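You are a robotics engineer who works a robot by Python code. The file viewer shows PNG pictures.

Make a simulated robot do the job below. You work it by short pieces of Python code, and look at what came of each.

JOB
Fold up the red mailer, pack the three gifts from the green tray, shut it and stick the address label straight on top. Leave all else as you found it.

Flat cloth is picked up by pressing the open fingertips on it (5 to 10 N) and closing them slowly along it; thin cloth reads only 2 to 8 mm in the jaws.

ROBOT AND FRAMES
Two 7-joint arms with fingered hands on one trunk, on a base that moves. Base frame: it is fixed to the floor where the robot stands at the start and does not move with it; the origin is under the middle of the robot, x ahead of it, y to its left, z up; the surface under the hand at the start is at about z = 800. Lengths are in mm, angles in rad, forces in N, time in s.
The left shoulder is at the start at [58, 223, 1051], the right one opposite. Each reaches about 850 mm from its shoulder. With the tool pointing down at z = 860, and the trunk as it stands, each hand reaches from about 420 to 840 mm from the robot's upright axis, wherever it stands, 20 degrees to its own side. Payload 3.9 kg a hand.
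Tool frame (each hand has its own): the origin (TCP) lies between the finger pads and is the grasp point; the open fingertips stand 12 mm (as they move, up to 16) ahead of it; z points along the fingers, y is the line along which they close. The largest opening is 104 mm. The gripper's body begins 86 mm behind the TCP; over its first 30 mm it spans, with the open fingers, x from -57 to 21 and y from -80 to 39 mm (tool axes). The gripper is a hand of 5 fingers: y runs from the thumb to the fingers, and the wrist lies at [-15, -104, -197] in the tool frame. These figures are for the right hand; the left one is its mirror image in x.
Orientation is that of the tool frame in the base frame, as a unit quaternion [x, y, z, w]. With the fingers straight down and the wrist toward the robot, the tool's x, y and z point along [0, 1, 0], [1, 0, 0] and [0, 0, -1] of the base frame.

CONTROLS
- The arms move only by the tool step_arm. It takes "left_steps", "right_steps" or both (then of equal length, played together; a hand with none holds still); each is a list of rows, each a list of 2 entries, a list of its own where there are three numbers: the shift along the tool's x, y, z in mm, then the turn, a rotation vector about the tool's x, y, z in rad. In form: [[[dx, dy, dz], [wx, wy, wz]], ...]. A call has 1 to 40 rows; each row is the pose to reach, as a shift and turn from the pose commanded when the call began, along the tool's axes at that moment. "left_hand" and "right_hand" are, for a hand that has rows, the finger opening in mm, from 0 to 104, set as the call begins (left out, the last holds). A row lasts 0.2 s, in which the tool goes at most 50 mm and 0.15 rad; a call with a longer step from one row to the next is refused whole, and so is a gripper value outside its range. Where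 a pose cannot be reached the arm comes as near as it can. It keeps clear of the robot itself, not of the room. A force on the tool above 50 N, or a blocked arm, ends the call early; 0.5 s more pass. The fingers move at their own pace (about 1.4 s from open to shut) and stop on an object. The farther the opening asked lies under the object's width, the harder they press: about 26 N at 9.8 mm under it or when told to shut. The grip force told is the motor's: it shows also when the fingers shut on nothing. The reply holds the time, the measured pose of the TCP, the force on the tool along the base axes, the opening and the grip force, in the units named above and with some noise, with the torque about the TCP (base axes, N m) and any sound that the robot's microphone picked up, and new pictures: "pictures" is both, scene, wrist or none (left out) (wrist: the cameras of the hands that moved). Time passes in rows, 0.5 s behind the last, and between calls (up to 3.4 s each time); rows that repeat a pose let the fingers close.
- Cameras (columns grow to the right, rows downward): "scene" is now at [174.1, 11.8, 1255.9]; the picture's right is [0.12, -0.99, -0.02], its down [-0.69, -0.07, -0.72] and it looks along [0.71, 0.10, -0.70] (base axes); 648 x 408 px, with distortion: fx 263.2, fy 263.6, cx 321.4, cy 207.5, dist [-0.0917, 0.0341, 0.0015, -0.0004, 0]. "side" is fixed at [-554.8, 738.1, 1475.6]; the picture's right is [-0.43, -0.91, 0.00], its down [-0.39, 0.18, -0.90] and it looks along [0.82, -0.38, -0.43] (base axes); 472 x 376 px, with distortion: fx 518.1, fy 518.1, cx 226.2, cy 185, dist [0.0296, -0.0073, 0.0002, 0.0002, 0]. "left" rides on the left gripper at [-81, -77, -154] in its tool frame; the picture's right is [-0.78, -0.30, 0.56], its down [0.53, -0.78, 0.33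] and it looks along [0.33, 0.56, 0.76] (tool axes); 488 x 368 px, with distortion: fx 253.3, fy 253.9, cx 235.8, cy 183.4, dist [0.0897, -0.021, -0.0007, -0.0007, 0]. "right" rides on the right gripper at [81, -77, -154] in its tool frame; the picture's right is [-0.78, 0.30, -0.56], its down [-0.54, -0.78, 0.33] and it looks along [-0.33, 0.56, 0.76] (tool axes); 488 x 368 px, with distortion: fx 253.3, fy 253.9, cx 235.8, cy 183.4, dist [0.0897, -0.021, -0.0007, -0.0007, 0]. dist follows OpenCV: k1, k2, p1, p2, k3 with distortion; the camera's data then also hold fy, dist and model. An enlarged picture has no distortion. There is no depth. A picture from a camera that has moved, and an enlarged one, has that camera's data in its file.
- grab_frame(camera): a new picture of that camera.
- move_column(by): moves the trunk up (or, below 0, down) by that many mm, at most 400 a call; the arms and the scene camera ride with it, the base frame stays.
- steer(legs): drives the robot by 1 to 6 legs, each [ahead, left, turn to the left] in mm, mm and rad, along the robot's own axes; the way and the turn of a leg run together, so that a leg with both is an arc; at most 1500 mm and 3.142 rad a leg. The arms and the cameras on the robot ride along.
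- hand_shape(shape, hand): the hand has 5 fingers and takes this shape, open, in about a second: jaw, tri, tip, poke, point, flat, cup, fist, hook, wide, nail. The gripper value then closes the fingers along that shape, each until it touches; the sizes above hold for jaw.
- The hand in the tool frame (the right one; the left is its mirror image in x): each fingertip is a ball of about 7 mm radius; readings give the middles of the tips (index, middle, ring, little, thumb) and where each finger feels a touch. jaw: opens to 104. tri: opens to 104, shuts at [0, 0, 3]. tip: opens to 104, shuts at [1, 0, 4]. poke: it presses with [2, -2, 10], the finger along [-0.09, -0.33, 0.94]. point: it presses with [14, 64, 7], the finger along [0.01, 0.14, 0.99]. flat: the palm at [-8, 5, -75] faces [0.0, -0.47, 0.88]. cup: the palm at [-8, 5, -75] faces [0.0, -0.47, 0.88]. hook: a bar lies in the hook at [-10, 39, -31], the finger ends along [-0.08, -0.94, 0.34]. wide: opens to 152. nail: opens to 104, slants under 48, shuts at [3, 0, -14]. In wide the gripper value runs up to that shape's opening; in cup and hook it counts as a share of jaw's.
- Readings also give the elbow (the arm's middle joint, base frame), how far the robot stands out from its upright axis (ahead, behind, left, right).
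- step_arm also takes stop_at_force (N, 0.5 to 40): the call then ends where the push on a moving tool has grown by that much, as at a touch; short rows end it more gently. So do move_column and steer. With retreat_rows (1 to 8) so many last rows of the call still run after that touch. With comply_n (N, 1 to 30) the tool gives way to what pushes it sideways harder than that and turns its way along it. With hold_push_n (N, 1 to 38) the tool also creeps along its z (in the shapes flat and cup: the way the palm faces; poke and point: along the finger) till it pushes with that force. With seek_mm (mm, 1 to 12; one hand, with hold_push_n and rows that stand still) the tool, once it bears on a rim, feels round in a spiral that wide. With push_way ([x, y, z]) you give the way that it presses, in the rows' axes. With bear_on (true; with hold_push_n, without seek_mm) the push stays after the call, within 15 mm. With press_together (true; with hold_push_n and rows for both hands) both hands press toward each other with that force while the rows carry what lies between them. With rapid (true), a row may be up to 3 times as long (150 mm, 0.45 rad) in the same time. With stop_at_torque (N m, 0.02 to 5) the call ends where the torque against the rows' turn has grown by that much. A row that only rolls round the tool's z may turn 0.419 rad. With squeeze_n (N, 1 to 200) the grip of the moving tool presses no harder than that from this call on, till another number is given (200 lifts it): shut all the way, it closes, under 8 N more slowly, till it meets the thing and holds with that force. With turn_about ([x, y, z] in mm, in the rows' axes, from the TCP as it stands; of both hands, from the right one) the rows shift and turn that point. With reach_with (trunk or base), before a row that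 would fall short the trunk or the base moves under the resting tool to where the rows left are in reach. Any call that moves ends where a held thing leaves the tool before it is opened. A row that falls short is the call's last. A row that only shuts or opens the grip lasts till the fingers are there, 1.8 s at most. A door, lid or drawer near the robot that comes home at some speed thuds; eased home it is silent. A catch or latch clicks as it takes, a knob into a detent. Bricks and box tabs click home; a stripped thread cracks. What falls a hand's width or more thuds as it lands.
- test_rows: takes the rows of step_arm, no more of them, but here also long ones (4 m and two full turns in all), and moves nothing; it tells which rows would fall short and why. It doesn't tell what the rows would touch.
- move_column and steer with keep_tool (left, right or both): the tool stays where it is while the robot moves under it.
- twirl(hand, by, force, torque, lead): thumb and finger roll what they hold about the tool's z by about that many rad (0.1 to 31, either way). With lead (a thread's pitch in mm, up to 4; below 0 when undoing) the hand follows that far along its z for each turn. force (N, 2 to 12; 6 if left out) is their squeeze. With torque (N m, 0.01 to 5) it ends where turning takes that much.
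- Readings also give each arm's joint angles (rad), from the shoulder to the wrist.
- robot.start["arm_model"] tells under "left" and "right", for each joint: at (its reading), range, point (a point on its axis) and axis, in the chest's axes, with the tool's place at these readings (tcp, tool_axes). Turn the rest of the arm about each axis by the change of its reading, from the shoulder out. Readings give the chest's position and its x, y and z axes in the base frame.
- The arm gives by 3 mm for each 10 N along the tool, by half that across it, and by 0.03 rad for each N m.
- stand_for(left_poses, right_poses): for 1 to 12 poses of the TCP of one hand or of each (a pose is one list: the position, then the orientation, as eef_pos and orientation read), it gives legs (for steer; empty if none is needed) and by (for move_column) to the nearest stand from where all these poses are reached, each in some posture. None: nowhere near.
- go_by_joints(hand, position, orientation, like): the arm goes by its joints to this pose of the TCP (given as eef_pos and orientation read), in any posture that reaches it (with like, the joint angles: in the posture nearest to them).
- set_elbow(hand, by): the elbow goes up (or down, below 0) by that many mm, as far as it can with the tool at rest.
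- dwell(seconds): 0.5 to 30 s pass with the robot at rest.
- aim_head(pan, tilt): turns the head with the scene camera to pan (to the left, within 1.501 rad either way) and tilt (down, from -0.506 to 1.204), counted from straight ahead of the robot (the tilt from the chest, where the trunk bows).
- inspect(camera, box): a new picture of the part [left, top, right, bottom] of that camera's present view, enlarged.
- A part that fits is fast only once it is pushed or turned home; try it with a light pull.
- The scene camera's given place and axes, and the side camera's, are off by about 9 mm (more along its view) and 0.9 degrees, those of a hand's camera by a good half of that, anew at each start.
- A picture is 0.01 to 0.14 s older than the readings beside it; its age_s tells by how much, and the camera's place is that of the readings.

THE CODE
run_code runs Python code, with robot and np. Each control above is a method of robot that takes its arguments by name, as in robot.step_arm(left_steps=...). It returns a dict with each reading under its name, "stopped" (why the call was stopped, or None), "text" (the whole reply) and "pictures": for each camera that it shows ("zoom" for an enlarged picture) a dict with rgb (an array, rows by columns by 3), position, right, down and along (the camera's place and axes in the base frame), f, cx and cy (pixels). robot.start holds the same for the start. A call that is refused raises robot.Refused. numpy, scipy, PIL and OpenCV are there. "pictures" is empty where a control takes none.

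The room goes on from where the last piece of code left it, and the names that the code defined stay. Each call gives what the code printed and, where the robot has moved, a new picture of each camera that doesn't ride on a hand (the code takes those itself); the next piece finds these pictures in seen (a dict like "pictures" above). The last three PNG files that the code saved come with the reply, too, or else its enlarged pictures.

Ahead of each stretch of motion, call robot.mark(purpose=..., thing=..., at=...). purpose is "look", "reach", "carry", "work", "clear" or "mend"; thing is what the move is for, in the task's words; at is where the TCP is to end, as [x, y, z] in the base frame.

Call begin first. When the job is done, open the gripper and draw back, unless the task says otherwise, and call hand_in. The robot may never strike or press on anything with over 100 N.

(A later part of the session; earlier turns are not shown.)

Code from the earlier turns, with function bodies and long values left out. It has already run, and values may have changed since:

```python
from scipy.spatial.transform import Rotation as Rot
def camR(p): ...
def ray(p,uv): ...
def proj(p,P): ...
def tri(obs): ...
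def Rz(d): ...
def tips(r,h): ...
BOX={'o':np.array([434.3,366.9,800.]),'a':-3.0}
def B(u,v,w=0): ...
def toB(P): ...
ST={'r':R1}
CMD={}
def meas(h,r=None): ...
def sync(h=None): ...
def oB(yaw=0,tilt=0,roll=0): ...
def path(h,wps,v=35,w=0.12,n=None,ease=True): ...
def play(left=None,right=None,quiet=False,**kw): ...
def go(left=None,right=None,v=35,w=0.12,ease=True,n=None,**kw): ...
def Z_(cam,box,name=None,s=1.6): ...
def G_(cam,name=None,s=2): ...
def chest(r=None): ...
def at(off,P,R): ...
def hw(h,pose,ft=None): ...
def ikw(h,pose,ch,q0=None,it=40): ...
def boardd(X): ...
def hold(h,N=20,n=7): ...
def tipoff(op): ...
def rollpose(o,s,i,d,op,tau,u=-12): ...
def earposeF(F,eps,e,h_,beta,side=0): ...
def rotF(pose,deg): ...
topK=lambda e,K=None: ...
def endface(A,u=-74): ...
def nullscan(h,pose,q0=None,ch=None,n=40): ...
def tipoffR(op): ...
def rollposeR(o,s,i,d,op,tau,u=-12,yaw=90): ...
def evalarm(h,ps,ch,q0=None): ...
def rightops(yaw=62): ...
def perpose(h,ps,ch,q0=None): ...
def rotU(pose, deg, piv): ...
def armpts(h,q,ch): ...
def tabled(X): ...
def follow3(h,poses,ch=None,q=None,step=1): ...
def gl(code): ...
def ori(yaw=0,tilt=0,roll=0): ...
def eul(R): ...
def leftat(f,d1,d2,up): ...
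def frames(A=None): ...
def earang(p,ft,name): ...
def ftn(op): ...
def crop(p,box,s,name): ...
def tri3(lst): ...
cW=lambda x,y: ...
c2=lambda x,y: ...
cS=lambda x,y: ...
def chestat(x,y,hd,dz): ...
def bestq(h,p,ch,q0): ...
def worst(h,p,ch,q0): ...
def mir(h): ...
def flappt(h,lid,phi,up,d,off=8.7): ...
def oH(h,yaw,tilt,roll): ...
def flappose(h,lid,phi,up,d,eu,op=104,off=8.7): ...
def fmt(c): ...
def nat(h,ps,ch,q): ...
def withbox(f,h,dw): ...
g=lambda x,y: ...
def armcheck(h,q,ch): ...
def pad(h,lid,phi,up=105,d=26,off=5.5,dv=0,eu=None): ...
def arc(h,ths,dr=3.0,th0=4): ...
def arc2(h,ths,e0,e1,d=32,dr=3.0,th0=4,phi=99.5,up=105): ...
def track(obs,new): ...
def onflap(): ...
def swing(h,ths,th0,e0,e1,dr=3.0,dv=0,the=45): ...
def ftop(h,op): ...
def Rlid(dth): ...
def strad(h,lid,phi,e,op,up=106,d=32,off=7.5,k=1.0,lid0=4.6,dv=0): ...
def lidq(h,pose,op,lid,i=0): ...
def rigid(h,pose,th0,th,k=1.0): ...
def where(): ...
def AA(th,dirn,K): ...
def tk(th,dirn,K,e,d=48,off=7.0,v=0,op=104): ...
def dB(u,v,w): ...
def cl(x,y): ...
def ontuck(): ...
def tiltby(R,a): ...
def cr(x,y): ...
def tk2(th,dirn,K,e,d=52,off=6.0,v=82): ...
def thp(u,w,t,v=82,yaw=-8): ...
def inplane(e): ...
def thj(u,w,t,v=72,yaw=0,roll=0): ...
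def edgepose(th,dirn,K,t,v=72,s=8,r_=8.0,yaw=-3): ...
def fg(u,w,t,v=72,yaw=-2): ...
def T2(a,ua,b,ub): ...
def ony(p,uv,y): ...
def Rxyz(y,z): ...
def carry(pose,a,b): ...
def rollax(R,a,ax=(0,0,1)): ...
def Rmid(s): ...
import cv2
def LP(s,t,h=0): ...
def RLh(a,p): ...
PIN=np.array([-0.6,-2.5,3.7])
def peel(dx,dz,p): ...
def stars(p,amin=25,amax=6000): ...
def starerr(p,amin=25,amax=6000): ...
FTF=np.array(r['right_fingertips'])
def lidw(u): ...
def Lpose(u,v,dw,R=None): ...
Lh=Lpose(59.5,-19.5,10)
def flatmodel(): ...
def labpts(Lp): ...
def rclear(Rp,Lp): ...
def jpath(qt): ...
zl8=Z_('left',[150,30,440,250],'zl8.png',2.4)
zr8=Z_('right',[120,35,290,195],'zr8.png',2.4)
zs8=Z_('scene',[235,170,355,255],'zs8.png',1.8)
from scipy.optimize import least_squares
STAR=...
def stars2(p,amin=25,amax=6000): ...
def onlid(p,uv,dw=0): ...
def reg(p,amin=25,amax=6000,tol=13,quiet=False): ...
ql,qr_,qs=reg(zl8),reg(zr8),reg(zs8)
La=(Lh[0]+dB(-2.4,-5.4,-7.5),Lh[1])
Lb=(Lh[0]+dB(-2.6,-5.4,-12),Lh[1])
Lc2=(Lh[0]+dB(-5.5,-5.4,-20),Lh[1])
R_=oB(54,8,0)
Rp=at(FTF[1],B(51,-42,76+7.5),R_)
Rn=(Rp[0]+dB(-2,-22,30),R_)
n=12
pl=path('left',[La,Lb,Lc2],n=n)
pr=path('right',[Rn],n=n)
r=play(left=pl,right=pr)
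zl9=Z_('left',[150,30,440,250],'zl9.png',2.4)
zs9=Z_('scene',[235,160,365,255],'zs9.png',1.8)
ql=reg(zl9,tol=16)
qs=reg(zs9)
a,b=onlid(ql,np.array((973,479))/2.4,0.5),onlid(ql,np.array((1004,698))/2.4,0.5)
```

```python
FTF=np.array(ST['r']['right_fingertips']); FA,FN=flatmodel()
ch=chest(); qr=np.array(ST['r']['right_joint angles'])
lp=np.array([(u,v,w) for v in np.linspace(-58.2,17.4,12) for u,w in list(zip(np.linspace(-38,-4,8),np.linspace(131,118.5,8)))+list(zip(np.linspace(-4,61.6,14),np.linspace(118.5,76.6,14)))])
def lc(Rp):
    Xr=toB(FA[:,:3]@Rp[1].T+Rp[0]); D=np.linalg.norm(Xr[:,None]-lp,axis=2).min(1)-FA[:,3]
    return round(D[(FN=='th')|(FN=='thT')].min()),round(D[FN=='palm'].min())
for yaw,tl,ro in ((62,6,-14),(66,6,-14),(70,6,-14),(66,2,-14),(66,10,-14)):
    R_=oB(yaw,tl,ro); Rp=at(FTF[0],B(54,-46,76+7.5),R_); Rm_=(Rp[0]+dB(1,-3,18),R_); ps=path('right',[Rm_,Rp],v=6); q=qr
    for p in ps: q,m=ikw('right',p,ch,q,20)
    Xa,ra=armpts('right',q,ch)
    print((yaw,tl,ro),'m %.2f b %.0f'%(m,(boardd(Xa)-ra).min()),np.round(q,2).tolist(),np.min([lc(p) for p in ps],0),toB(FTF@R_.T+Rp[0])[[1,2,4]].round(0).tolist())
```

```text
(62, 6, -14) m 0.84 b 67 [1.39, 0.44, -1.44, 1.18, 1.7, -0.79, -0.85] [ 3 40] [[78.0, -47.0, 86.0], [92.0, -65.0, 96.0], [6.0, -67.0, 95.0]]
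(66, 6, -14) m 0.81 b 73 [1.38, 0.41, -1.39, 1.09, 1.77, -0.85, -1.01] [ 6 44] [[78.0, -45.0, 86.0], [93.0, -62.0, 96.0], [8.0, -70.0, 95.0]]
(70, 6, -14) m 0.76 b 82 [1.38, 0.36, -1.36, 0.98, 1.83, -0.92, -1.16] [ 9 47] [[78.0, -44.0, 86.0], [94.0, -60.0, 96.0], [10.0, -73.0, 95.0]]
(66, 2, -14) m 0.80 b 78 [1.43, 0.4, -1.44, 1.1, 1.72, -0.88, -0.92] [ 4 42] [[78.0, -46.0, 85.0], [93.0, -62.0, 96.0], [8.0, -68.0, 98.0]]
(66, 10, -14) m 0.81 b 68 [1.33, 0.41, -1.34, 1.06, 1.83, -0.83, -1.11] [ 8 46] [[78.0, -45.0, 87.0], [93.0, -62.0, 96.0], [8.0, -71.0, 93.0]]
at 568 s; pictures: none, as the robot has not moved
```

```python
R_=oB(68,8,-14); Rp=at(FTF[0],B(52,-45,76+7.5),R_); Rm_=(Rp[0]+dB(1,-3,17),R_)
robot.mark(purpose='work',thing='address label',at=Rp[0].tolist())
r=go(right=[Rm_],v=10,w=0.09,quiet=True)
Rd=(Rp[0]+dB(0,0,-14),R_)
r=play(right=path('right',[Rd],v=3.5,ease=False),stop_at_force=5)
print(toB(tips(r,'right')), np.array(r['right_fingertips'])-FTF)
zl10=Z_('left',[150,30,440,250],'zl10.png',2.4)
zs10=Z_('scene',[235,160,365,255],'zs10.png',1.8)
```

```text
right tcpB [  36.7 -137.8   46.9] F [ 0.  -1.3  1.4] w 95.9 g 0.0 elbB [-331.7 -342.8  248.5] marg 0.80
  > left_touch: [[-1.4, -2.2, 2.6], -, -, -, [-1.4, -2.1, 3.1]]
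  > right_touch: [[15.0, 95.0, -22.8], -, -, -, -]
  > right joints allow a turn about the tool's z of: [0.349, -0.698]
  > stopped in row 9 (right hand): the force on the tool changed by as much as was asked; the commanded pose now lies on the row's line, as far along as the tool got
[[ 51.1 -44.7  83.7]
 [ 78.  -43.9  83.8]
 [ 93.2 -61.9  92.4]
 [102.2 -90.7 102.8]
 [  8.2 -72.8  90.9]] [[ 2.1  1.5 -3.6]
 [ 0.   1.4 -0.3]
 [ 0.   0.   0. ]
 [-0.8  1.  -0.6]
 [ 0.   0.   0. ]]
at 572 s; pictures: scene, side, zl10.png, zs10.png
```

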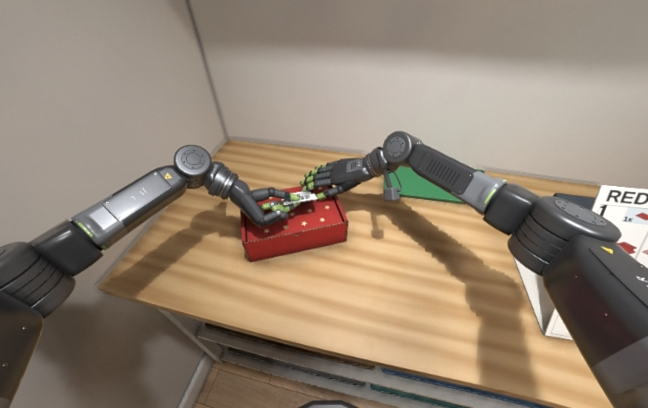

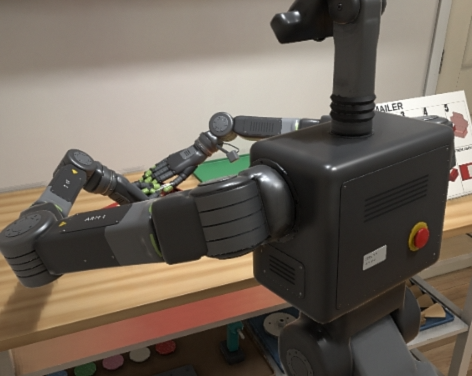

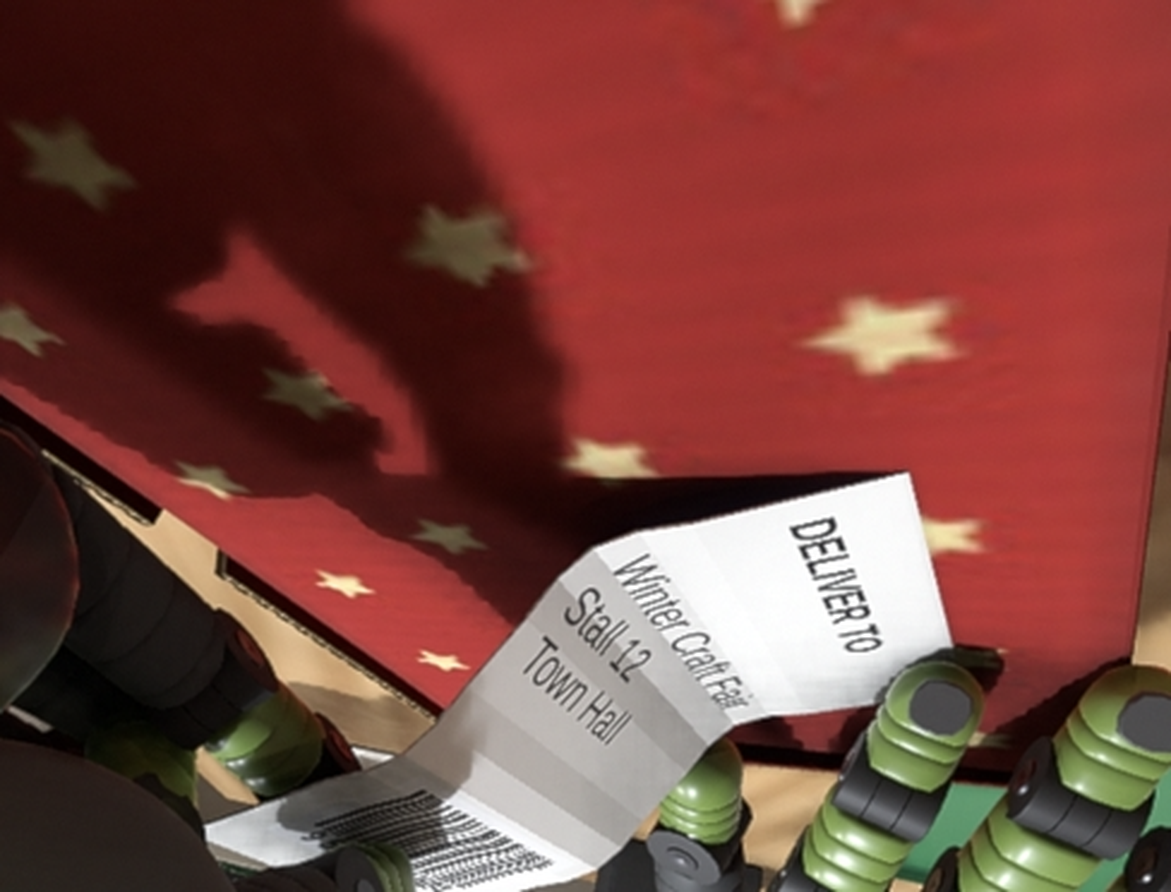

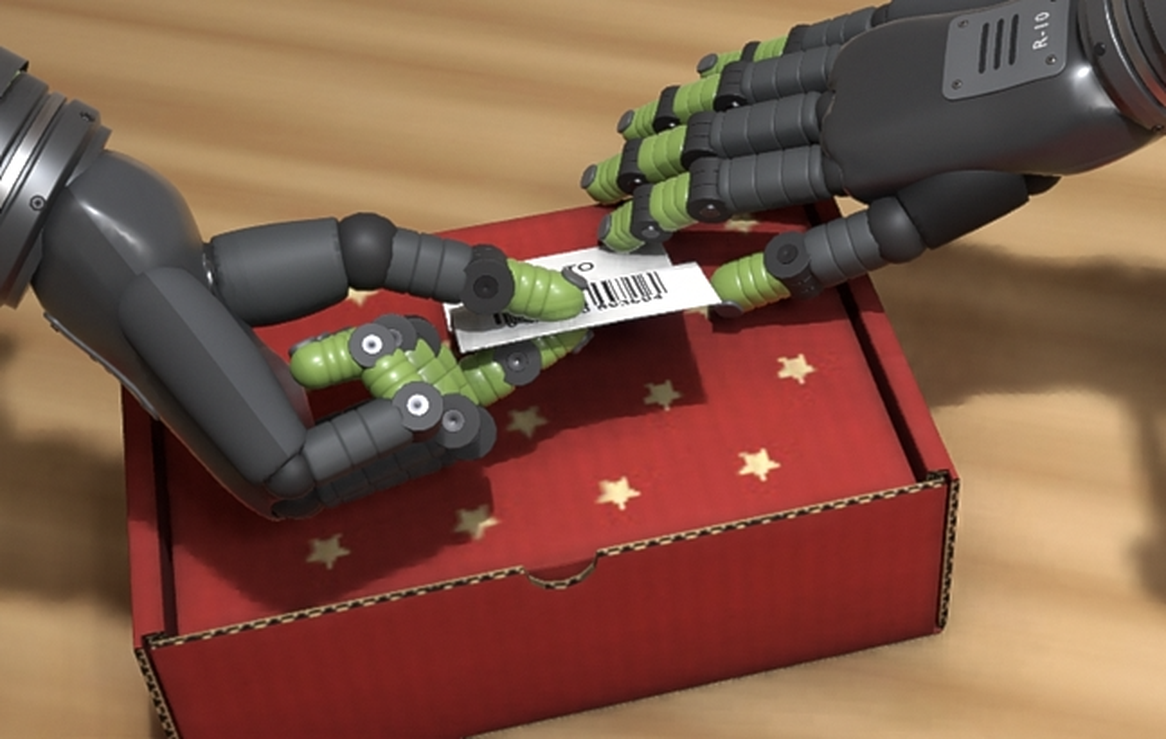

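```python
ql=reg(zl10,tol=16)
a,b=onlid(ql,np.array((908,473))/2.4,0.5),onlid(ql,np.array((952,645))/2.4,0.5); print(a,b,'yaw %.2f'%(np.degrees(np.arctan2(b[0]-a[0],a[1]-b[1]))))
def onv(p,uv,v):
    o=toB(p['position']); d=ray(p,np.array(uv,float))@Rz(BOX['a']); return o+d*(v-o[1])/d[1]
for uv in ((908,473),(678,526),(640,533),(594,548),(558,580),(527,618),(495,660),(465,690),(435,725),(397,758),(205,824)): print(onv(ql,np.array(uv)/2.4,a[1]),end=' ')
zl10b=Z_('left',[330,130,450,230],'zl10b.png',2.4)
zr10=G_('right','zr10.png',2.2)
```

```text
9 stars; shift [ 0.  -5.1  0.4] rot [ 0.2 -0.2 -0.1] res [0.3 0.5 0.1 0.2 0.3 0.2 0.1 0.1 0.3]
[55.1 17.7 76.5] [ 55.5 -37.1  76.5] yaw 0.40
[55.1 17.7 76.5] [28.9 17.7 82.4] [24.  17.7 83.2] [18.  17.7 85.3] [13.7 17.7 90. ] [10.2 17.7 95.6] [  6.7  17.7 101.8] [  3.1  17.7 106.3] [ -0.3  17.7 111.6] [ -5.1  17.7 116.7] [-35.7  17.7 129.8]
at 572 s; pictures: zl10b.png, zr10.png
```

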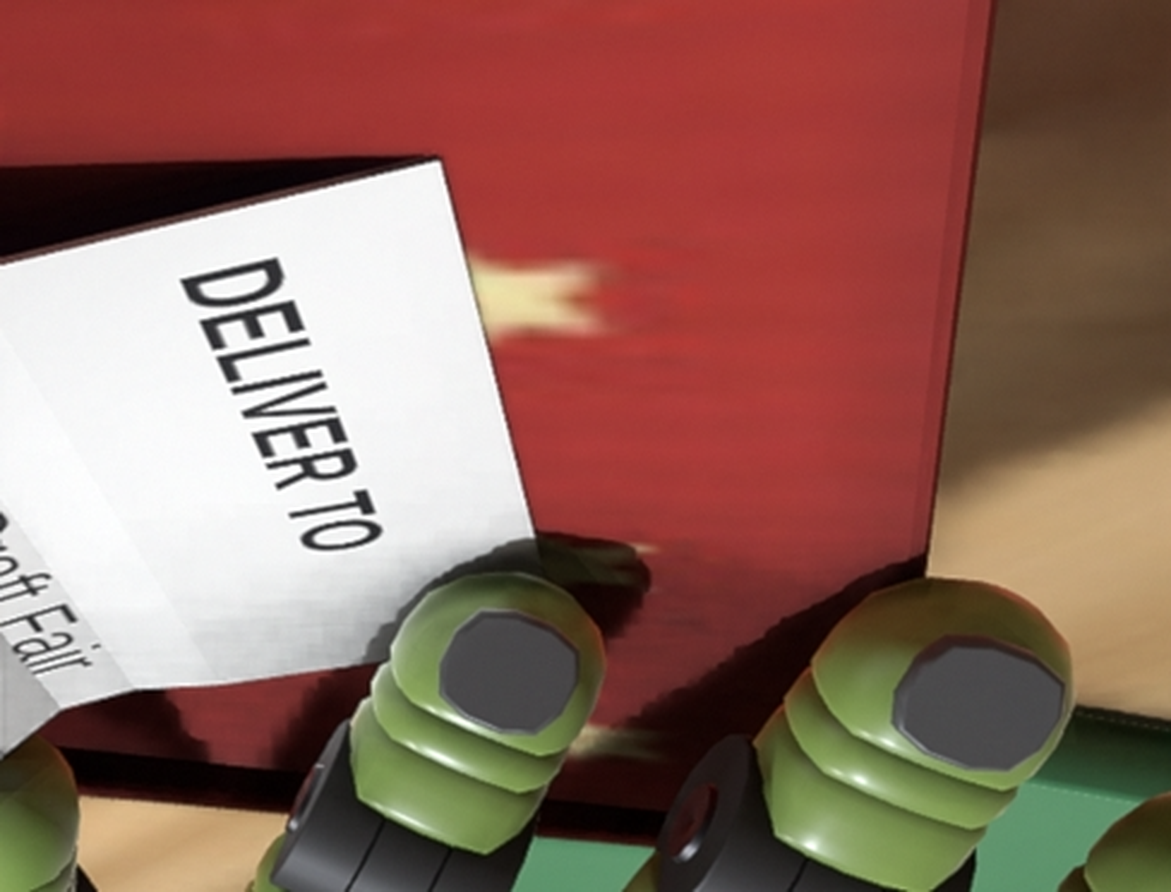

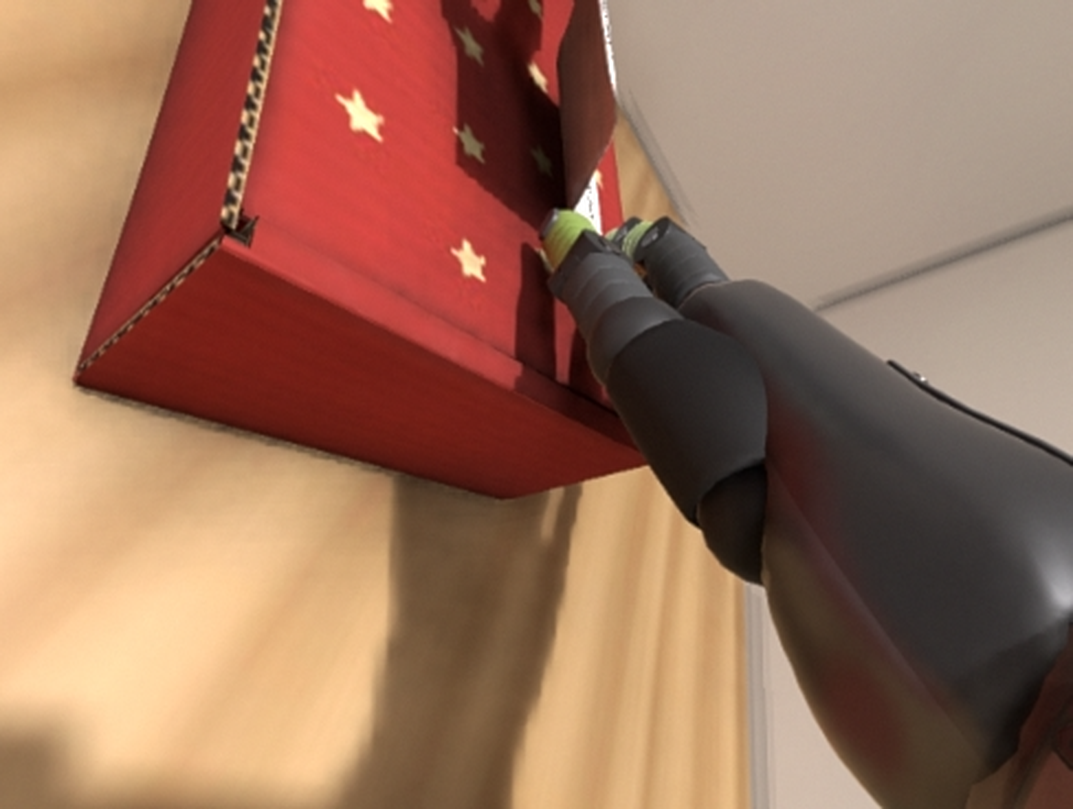

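```python
Ld=(Lc2[0]+dB(-6,0,-14),Lc2[1])
X,rr,nm=hw('left',Ld); Xb=toB(X); print('lowest',(Xb[:,2]-rr).min())
robot.mark(purpose='carry',thing='address label',at=Ld[0].tolist())
r=go(left=[Ld],v=4.5)
robot.mark(purpose='work',thing='address label',at=CMD['right'][0].tolist())
r=hold('right',6,6)
print(toB(tips(r,'right')), np.array(r['right_fingertips'])-FTF)
zl11=Z_('left',[150,50,440,270],'zl11.png',2.4)
zs11=Z_('scene',[235,160,365,255],'zs11.png',1.8)
```

```text
lowest 75.62151073988798
left tcpB [-37.5  -9.4 112.2] F [-0.4 -0.4  1.1] w 0.1 g 15.2 elbB [-208.8  403.8  226.6] marg 0.84
  > left_touch: [[-0.8, -1.7, 2.9], -, -, -, [-0.1, -2.1, 3.0]]
  > right_touch: [[12.9, 95.5, -19.5], -, -, -, -]
  > left joints allow a turn about the tool's z of: [4.538, -6.283]
right tcpB [  36.6 -138.    45.8] F [ 0.1 -0.7  1.4] w 96.1 g 0.0 elbB [-328.6 -344.7  249.2] marg 0.80
  > left_touch: [[-0.9, -2.1, 3.1], -, -, -, [-1.0, -1.7, 3.4]]
  > right_touch: [[15.4, 96.5, -23.5], [-8.2, 104.8, -16.8], -, -, -]
  > right joints allow a turn about the tool's z of: [0.349, -0.524]
[[ 50.5 -43.1  85.5]
 [ 78.6 -43.5  83.4]
 [ 92.7 -61.8  91.2]
 [101.6 -90.3 105.7]
 [  7.8 -72.6  89.1]] [[ 2.   3.3 -7. ]
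 [-1.   2.1 -1. ]
 [ 0.   0.   0. ]
 [-1.6  1.7 -4.3]
 [ 0.   0.   0. ]]
at 576 s; pictures: scene, side, zl11.png, zs11.png
```

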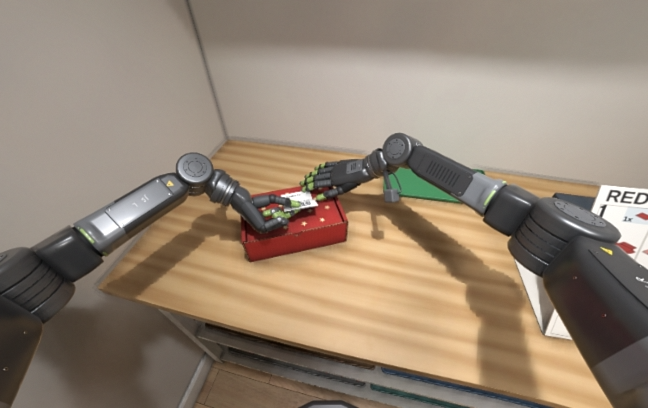

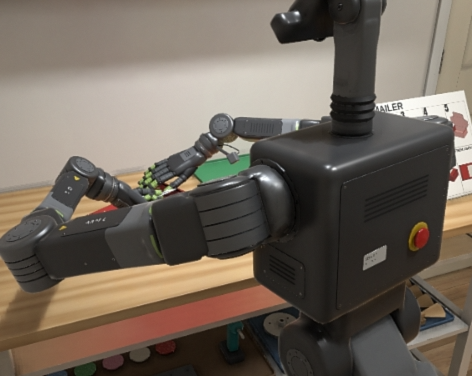

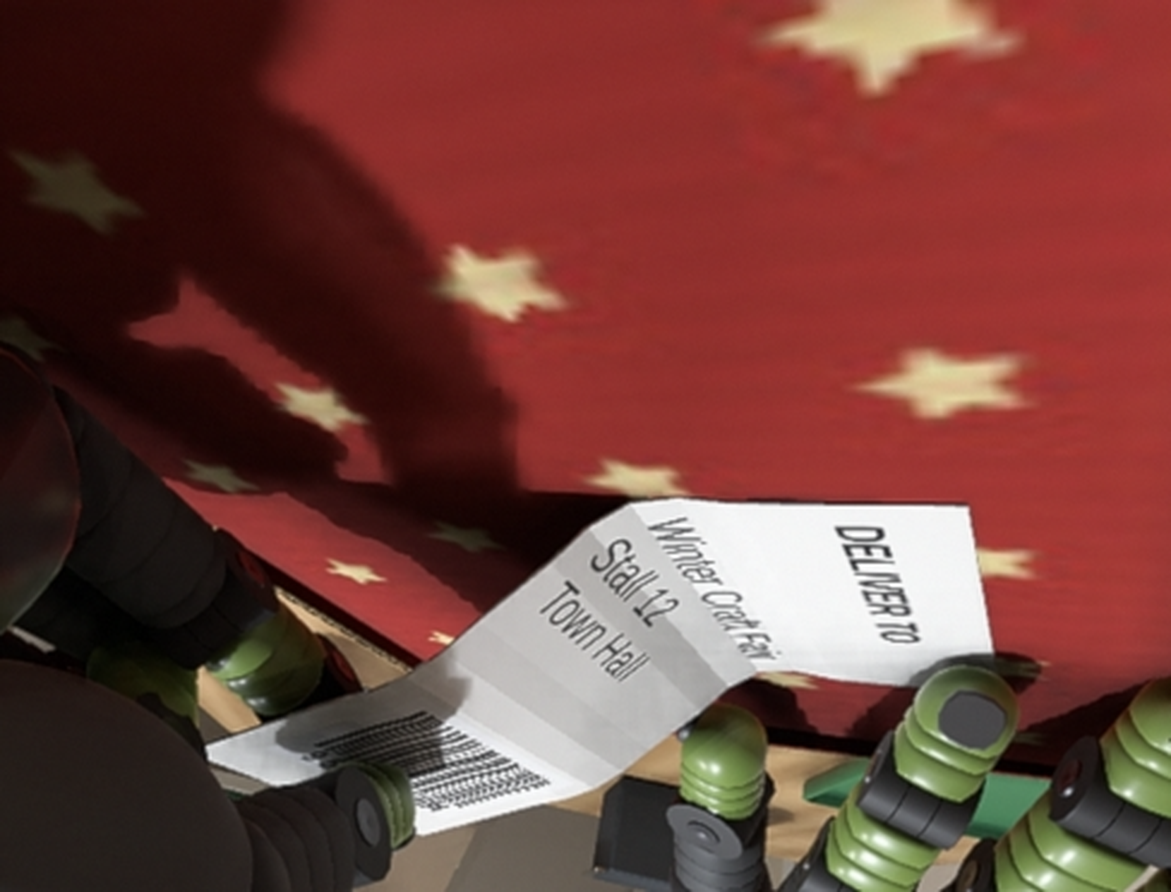

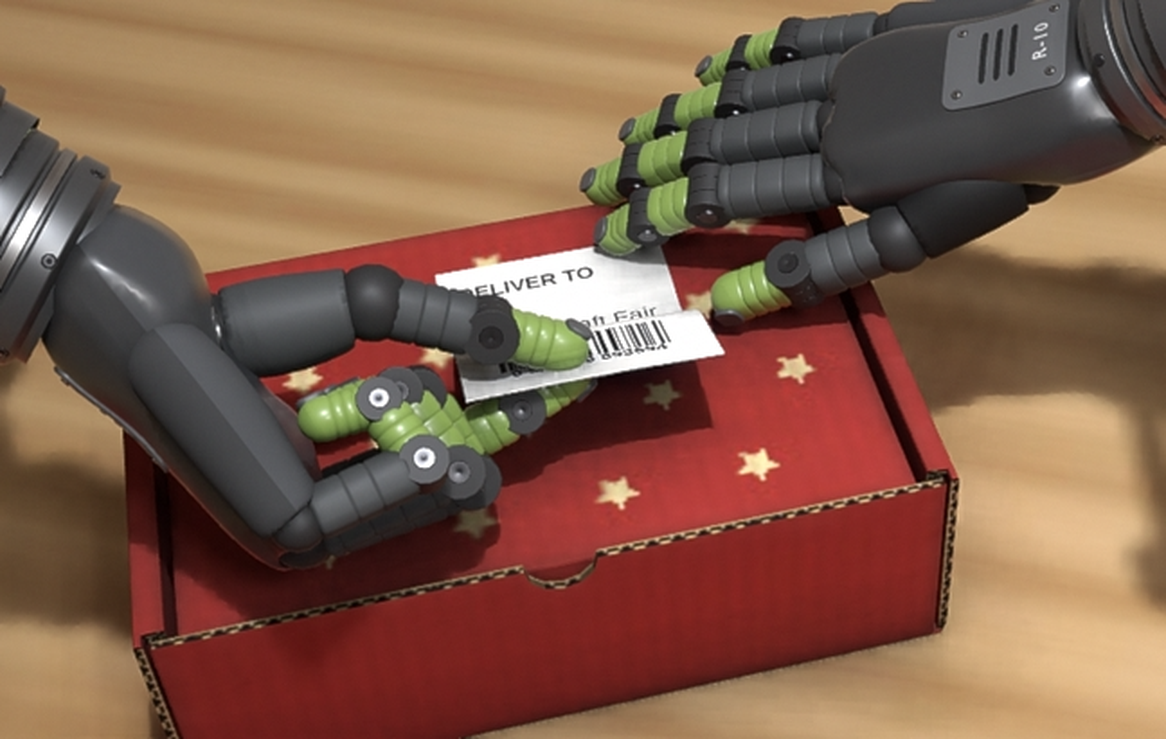

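```python
print(r['text'])
ql=reg(zl11,tol=16); qs=reg(zs11)
a,b=onlid(ql,np.array((968,505))/2.4,0.5),onlid(ql,np.array((993,652))/2.4,0.5); print(a,b,'yaw %.2f'%(np.degrees(np.arctan2(b[0]-a[0],a[1]-b[1]))))
print(onlid(ql,np.array((725,502))/2.4,0.5),onlid(ql,np.array((680,499))/2.4,0.5))
print([onlid(qs,np.array(c)/1.8,0.5) for c in ((436,274),(594,249),(665,252),(683,310))])
```

```text
t: 575.7
left_eef_pos: [535.5, 401.9, 912.3]
left_orientation: [0.372, -0.626, 0.683, 0.05]
left_force: [-0.4, 0.7, 1.0]
left_mean force: [0.03, 0.33, -0.2]
left_moment: [-0.01, -0.02, -0.01]
left_gripper_width: 0.1
left_grip_force: 15.7
left_shape: tip
left_fingertips: [[-1.9, 1.4, 2.6], [9.6, -2.2, -59.2], [25.1, -3.9, -65.3], [36.7, -5.0, -69.6], [-0.2, -6.9, 1.7]]
left_touch: [[-0.9, -2.1, 3.1], -, -, -, [-1.0, -1.7, 3.4]]
left_joint angles: [1.19, 0.712, -1.203, 1.405, -0.976, 1.166, -0.545]
left_elbow: [208.0, 705.5, 1026.6]
right_eef_pos: [655.5, 313.8, 845.8]
right_orientation: [-0.027, 0.989, 0.074, 0.122]
right_force: [0.4, -0.6, 1.4]
right_mean force: [-0.1, -0.43, 3.92]
right_still pressing with: 6
right_moment: [0.18, 0.03, -0.01]
right_gripper_width: 96.1
right_grip_force: 0.0
right_shape: flat
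right_fingertips: [[12.7, 98.5, -30.3], [-12.1, 107.4, -20.4], [-33.4, 96.4, -24.7], [-55.4, 75.0, -37.3], [39.3, 56.9, -46.9]]
right_touch: [[15.4, 96.5, -23.5], [-8.2, 104.8, -16.8], -, -, -]
right_joint angles: [1.34, 0.396, -1.347, 1.042, 1.822, -0.857, -1.124]
right_elbow: [408.6, -25.5, 1049.2]
right joints allow a turn about the tool's z of: [0.349, -0.524]
trunk travel left (down, up): [-251.0, 140.0]
robot x, y, heading: [24.5, 239.2, 0.187]
stands out: [695.0, 392.0, 500.0, 405.0]
chest position: [17.0, 239.5, 1135.6]
chest axes: [[0.9803, 0.1834, -0.074], [-0.1839, 0.9829, -0.0005], [0.0726, 0.0141, 0.9973]]
head pan, tilt: [0.0, 0.719]
stops so far: 1
8 stars; shift [ 0.4 -4.4  0.2] rot [ 0.2 -0.2 -0.2] res [0.2 0.4 0.4 0.1 0.2 1.5 0.6 9.4]
4 stars; shift [-0.2  0.1 -0.5] rot [0.  0.  0.1] res [0.1 0.1 0.3 0.2]
[55.8 18.7 76.5] [ 55.6 -33.7  76.5] yaw -0.23
[29.6 18.  75.7] [24.2 18.6 75.5]
[array([56.1, 17.7, 76.5]), array([ 54.2, -36.1,  76.4]), array([ 46.5, -59. ,  76.2]), array([ 18. , -58.6,  75.3])]
at 576 s; pictures: none, as the robot has not moved
```

```python
L1=(Ld[0]+dB(0,0,6),Ld[1]); L2=(Ld[0]+dB(-1,8,10),Ld[1]); L3=(Ld[0]+dB(-2,62,14),Ld[1])
robot.mark(purpose='clear',thing='address label',at=L3[0].tolist())
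ps=[(Ld[0]+dB(0,0,2),Ld[1]),(Ld[0]+dB(0,0,5),Ld[1]),L1]
CMD['left']=Ld
sv=CMD['left']; CMD['left']=L1; ps+=path('left',[L2,L3],v=10); CMD['left']=sv
r=play(left=ps,left_hand=14)
print([l for l in r['text'].split('\n') if 'force' in l or 'pressing' in l])
zl12=Z_('left',[130,30,440,270],'zl12.png',2.4)
zs12=Z_('scene',[235,160,365,255],'zs12.png',1.8)
```

```text
left tcpB [-38.9  53.4 126.4] F [-0.3 -0.3  0.4] w 13.4 g 0.0 elbB [-230.   444.2  234.6] marg 0.76
  > left_touch: [[0.1, 9.2, 4.1], -, -, -, -]
  > right_touch: [[12.3, 96.5, -20.9], -, -, -, -]
  > left joints allow a turn about the tool's z of: [4.538, -6.283]
['left_force: [-0.2, -0.4, 0.4]', 'left_grip_force: 0.0', 'right_force: [-2.8, 1.3, 6.8]', 'right_still pressing with: 6', 'right_grip_force: 0.0']
at 579 s; pictures: scene, side, zl12.png, zs12.png
```

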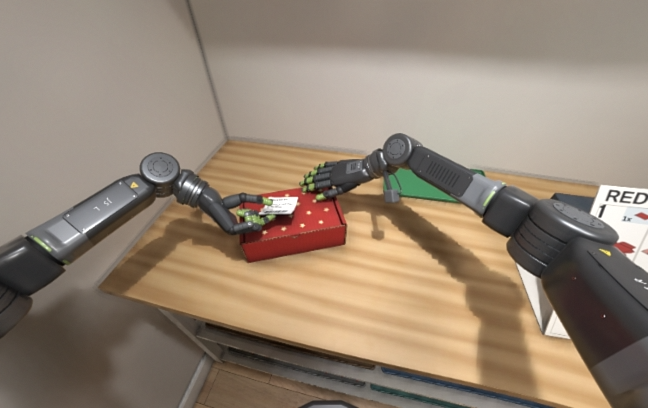

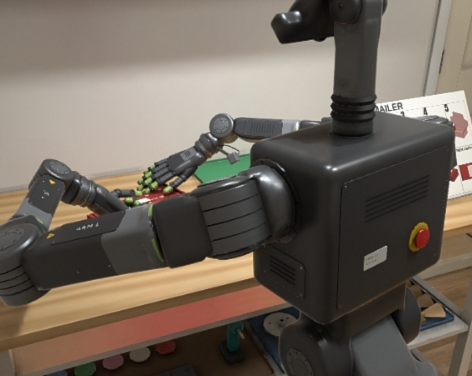

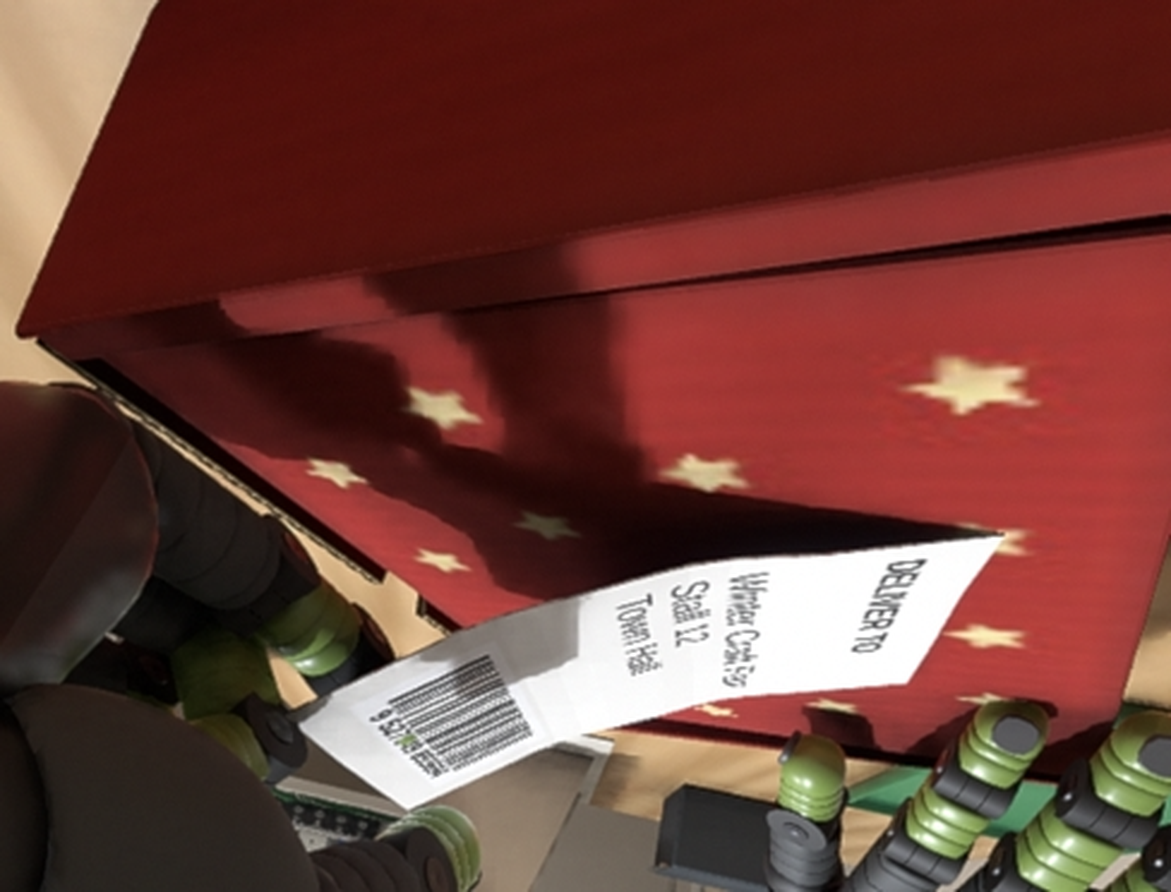

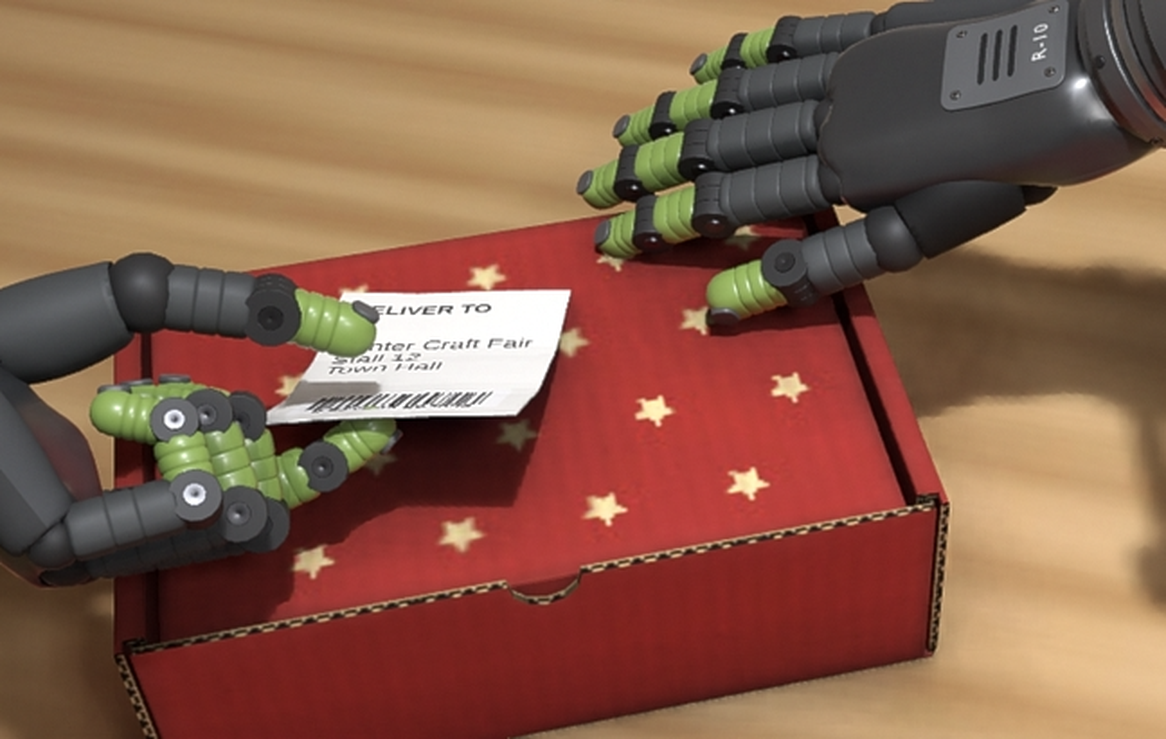

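```python
print(r['text'])
za=Z_('left',[190,175,290,250],'za.png',2.2)
zb=Z_('scene',[245,188,305,228],'zb.png',1.8)
zc=G_('right','zc.png',2)
```

```text
t: 579.0
left_eef_pos: [507.6, 456.8, 926.4]
left_orientation: [0.372, -0.626, 0.684, 0.05]
left_force: [-0.2, -0.4, 0.4]
left_moment: [0.02, -0.01, -0.04]
left_gripper_width: 13.4
left_grip_force: 0.0
left_shape: tip
left_fingertips: [[-0.1, 14.4, 4.5], [8.7, -4.5, -46.6], [24.8, -7.2, -54.5], [36.1, -8.4, -61.5], [-0.1, -14.9, 1.9]]
left_touch: [[0.1, 9.2, 4.1], -, -, -, -]
left_joint angles: [1.169, 0.85, -1.155, 1.457, -0.923, 1.244, -0.593]
left_elbow: [172.0, 733.5, 1034.6]
right_eef_pos: [654.4, 316.0, 846.0]
right_orientation: [-0.03, 0.989, 0.083, 0.121]
right_force: [-2.8, 1.3, 6.8]
right_still pressing with: 6
right_moment: [0.57, 0.06, 0.13]
right_gripper_width: 0.0
right_grip_force: 0.0
right_shape: flat
right_fingertips: [[11.9, 95.9, -25.0], [-11.1, 106.1, -19.2], [-33.4, 96.4, -24.7], [-55.4, 75.0, -37.3], [39.3, 56.9, -46.9]]
right_touch: [[12.3, 96.5, -20.9], -, -, -, -]
right_joint angles: [1.332, 0.393, -1.332, 1.035, 1.836, -0.859, -1.147]
right_elbow: [407.4, -20.3, 1043.2]
left joints allow a turn about the tool's z of: [4.538, -6.283]
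trunk travel left (down, up): [-251.0, 140.0]
robot x, y, heading: [24.5, 239.2, 0.187]
stands out: [693.0, 393.0, 533.0, 404.0]
chest position: [15.3, 240.2, 1136.9]
chest axes: [[0.9804, 0.1833, -0.0728], [-0.1839, 0.9829, -0.0009], [0.0714, 0.0142, 0.9973]]
head pan, tilt: [0.0, 0.719]
stops so far: 1
at 579 s; pictures: za.png, zb.png, zc.png
```

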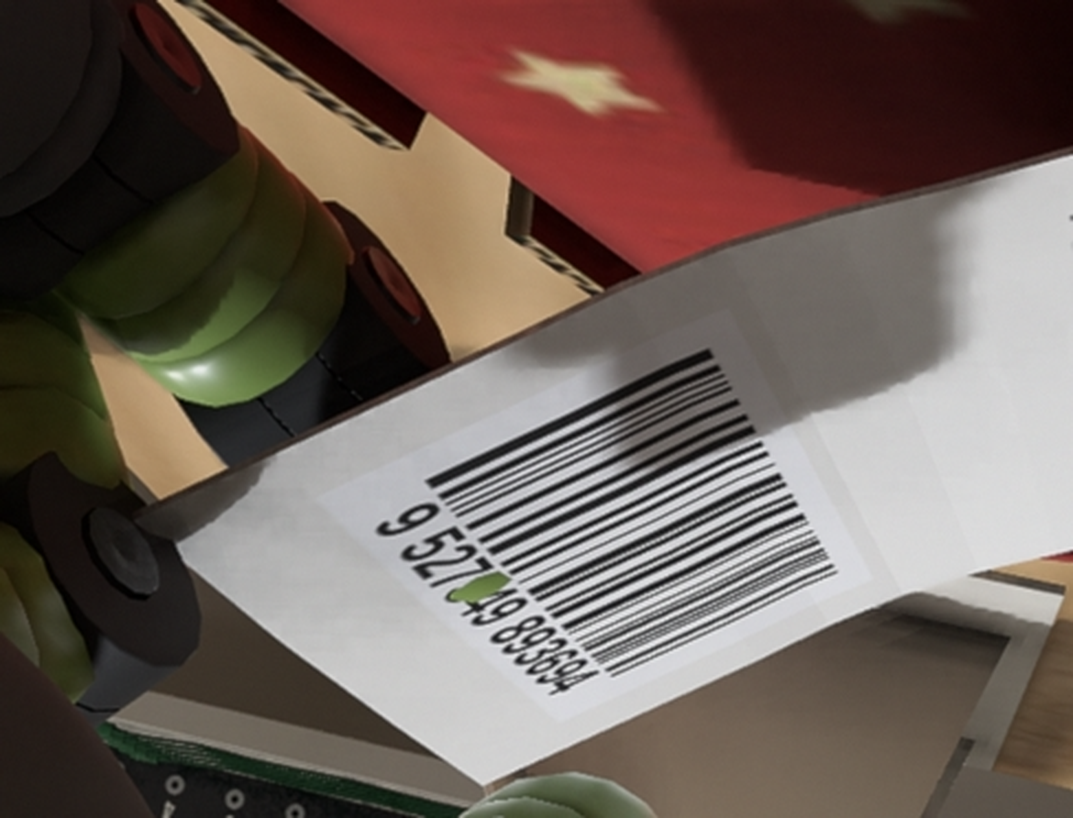

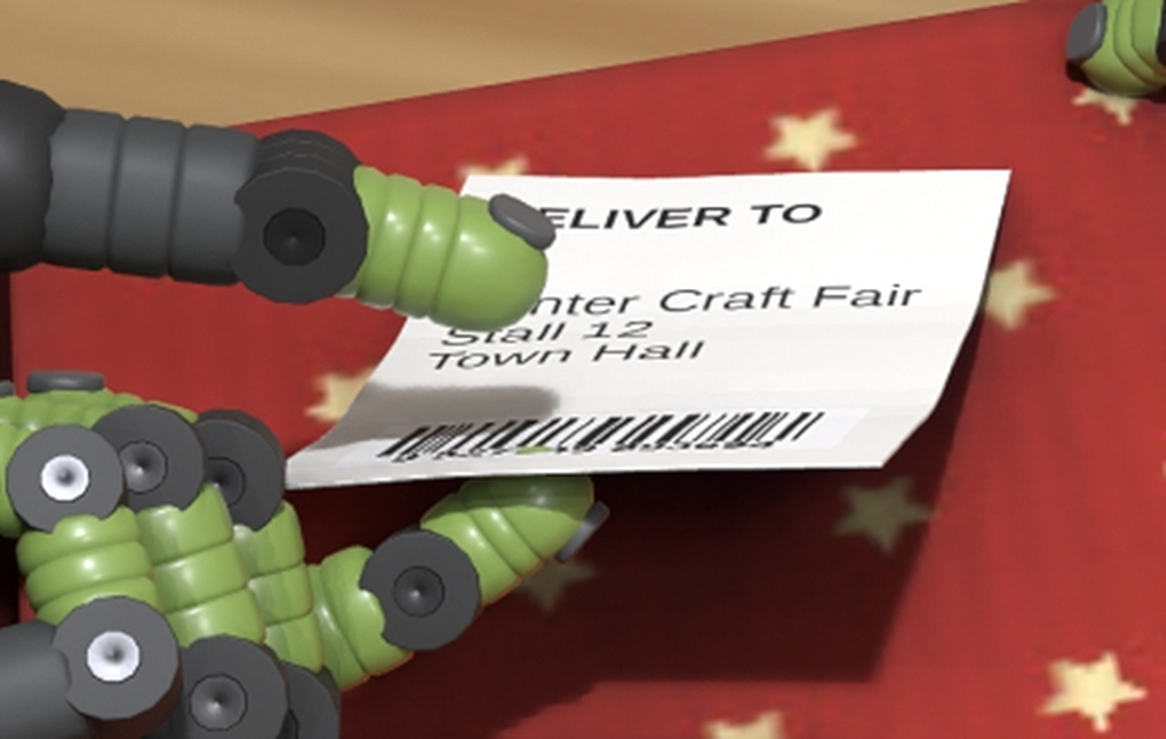

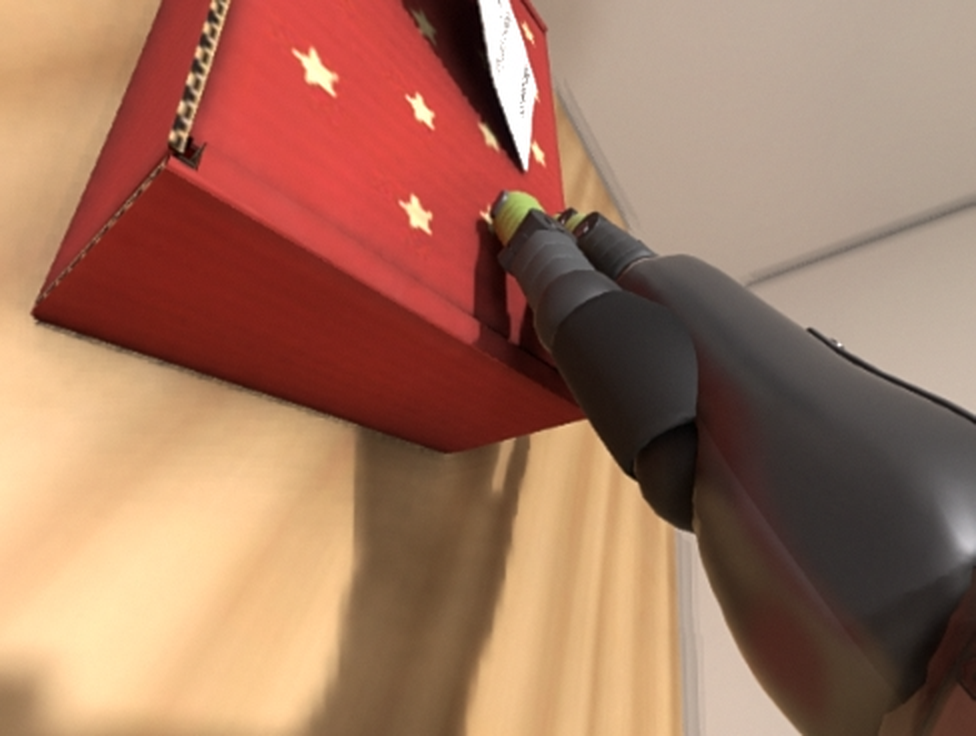

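```python
def refit(p,amin=25,amax=6000,tol=14,apply=True):
    sp=stars2(p,amin,amax); A=[];Bq=[]
    for s_ in sp:
        X=onlid(p,s_); d=np.linalg.norm(STAR-X,axis=1)
        if d.min()<tol: A.append(STAR[d.argmin()][:2]); Bq.append(X[:2])
    A=np.array(A);Bq=np.array(Bq)
    f=lambda c:(A@Rz(c[2])[:2,:2].T+c[:2]-Bq).ravel()
    s=least_squares(f,np.zeros(3),loss='soft_l1',f_scale=0.5); print(len(A),'stars, box moved',s.x.round(2).tolist(),'res',np.abs(f(s.x)).max().round(1))
    if apply: BOX['o']=B(s.x[0],s.x[1],0); BOX['a']=BOX['a']+s.x[2]
    return s.x
zs12=Z_('scene',[235,160,365,265],'zs12.png',1.8)
refit(zs12); print(BOX)
ql=reg(zl12,tol=16); qs=reg(zs12)
a,b=onlid(ql,np.array((1004,535))/2.4,0.5),onlid(ql,np.array((908,682))/2.4,0.5); print(a,b,'w %.1f yaw %.2f'%(np.linalg.norm(a-b),np.degrees(np.arctan2(b[0]-a[0],a[1]-b[1]))))
print(toB(meas('left')[0]+meas('left')[1]@PIN))
```

```text
7 stars, box moved [-4.42, 3.77, -1.62] res 0.3
{'o': array([559.5, 425.9, 800. ]), 'a': np.float64(22.817055800708726)}
8 stars; shift [-0.5 -3.9  0.2] rot [ 0.1  0.1 -0.2] res [0.4 0.1 0.2 0.4 0.2 0.2 0.5 0.3]
7 stars; shift [ 0.7 -0.1 -1.3] rot [ 0. -0. -0.] res [0.1 0.2 0.2 0.3 0.1 0.  0.2]
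[58.8 47.5 76.6] [ 40.  -33.8  76. ] w 83.5 yaw -13.05
[-33.7  45.  127.9]
at 579 s; pictures: zs12.png
```

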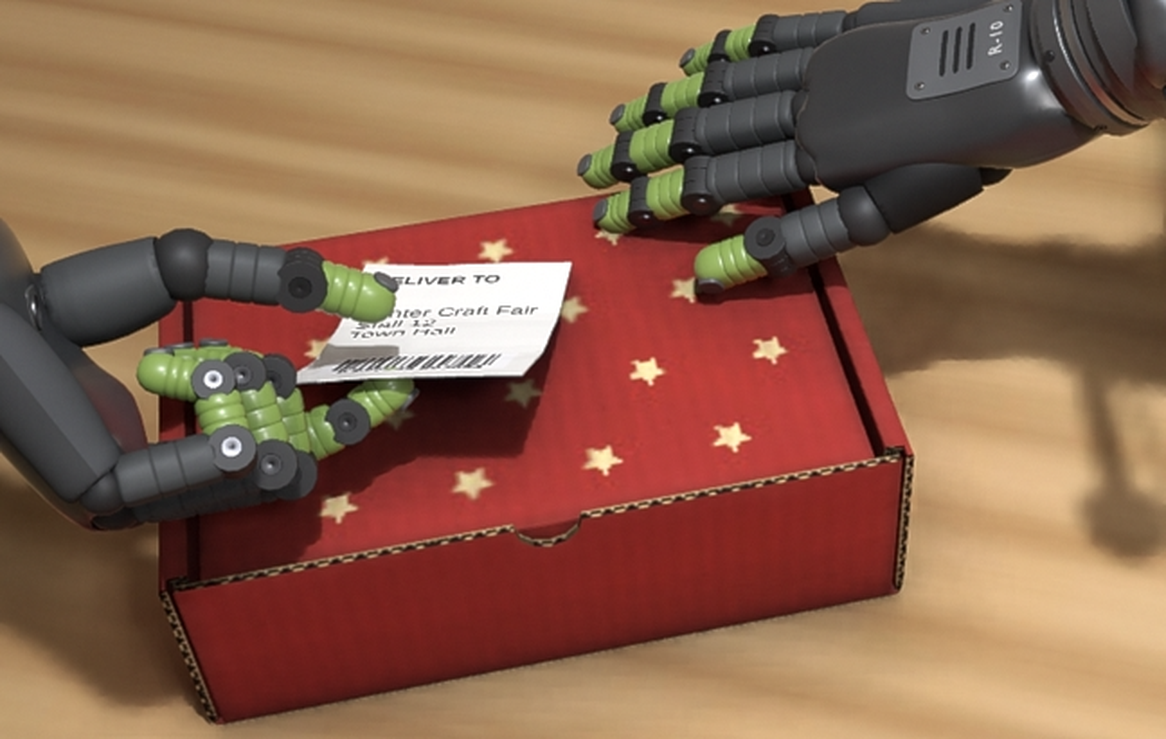

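```python
robot.mark(purpose='mend',thing='address label',at=CMD['left'][0].tolist())
sync('right'); Rup=(CMD['right'][0]+dB(-6,-26,32),oB(66,8,-8))
n=7
r=play(left=[CMD['left']]*n,right=path('right',[(CMD['right'][0]+dB(0,0,12),CMD['right'][1]),Rup],n=n),left_hand=0)
print(np.array(r['left_fingertips']))
zl13=Z_('left',[130,30,440,270],'zl13.png',2.4)
zs13=Z_('scene',[235,160,365,265],'zs13.png',1.8)
```

```text
left tcpB [-35.5  48.5 126.2] F [-0.4 -0.4 -0.4] w 6.1 g 15.1 elbB [-237.   435.7  234.7] marg 0.76
right tcpB [  40.1 -165.3   74.9] F [-0.3  0.2 -0.5] w 0.0 g 0.1 elbB [-315.  -361.8  263.8] marg 0.81
  > left_touch: [[-0.7, 4.5, 1.9], -, -, -, [-0.9, 3.2, 2.6]]
  > left joints allow a turn about the tool's z of: [4.538, -6.283]
  > right joints allow a turn about the tool's z of: [3.142, -0.524]
[[ -1.9   8.5   3. ]
 [  7.8  -3.3 -53.1]
 [ 24.4  -7.1 -60.8]
 [ 36.2  -7.5 -66.6]
 [ -0.8  -1.8   0.8]]
at 581 s; pictures: scene, side, zl13.png, zs13.png
```

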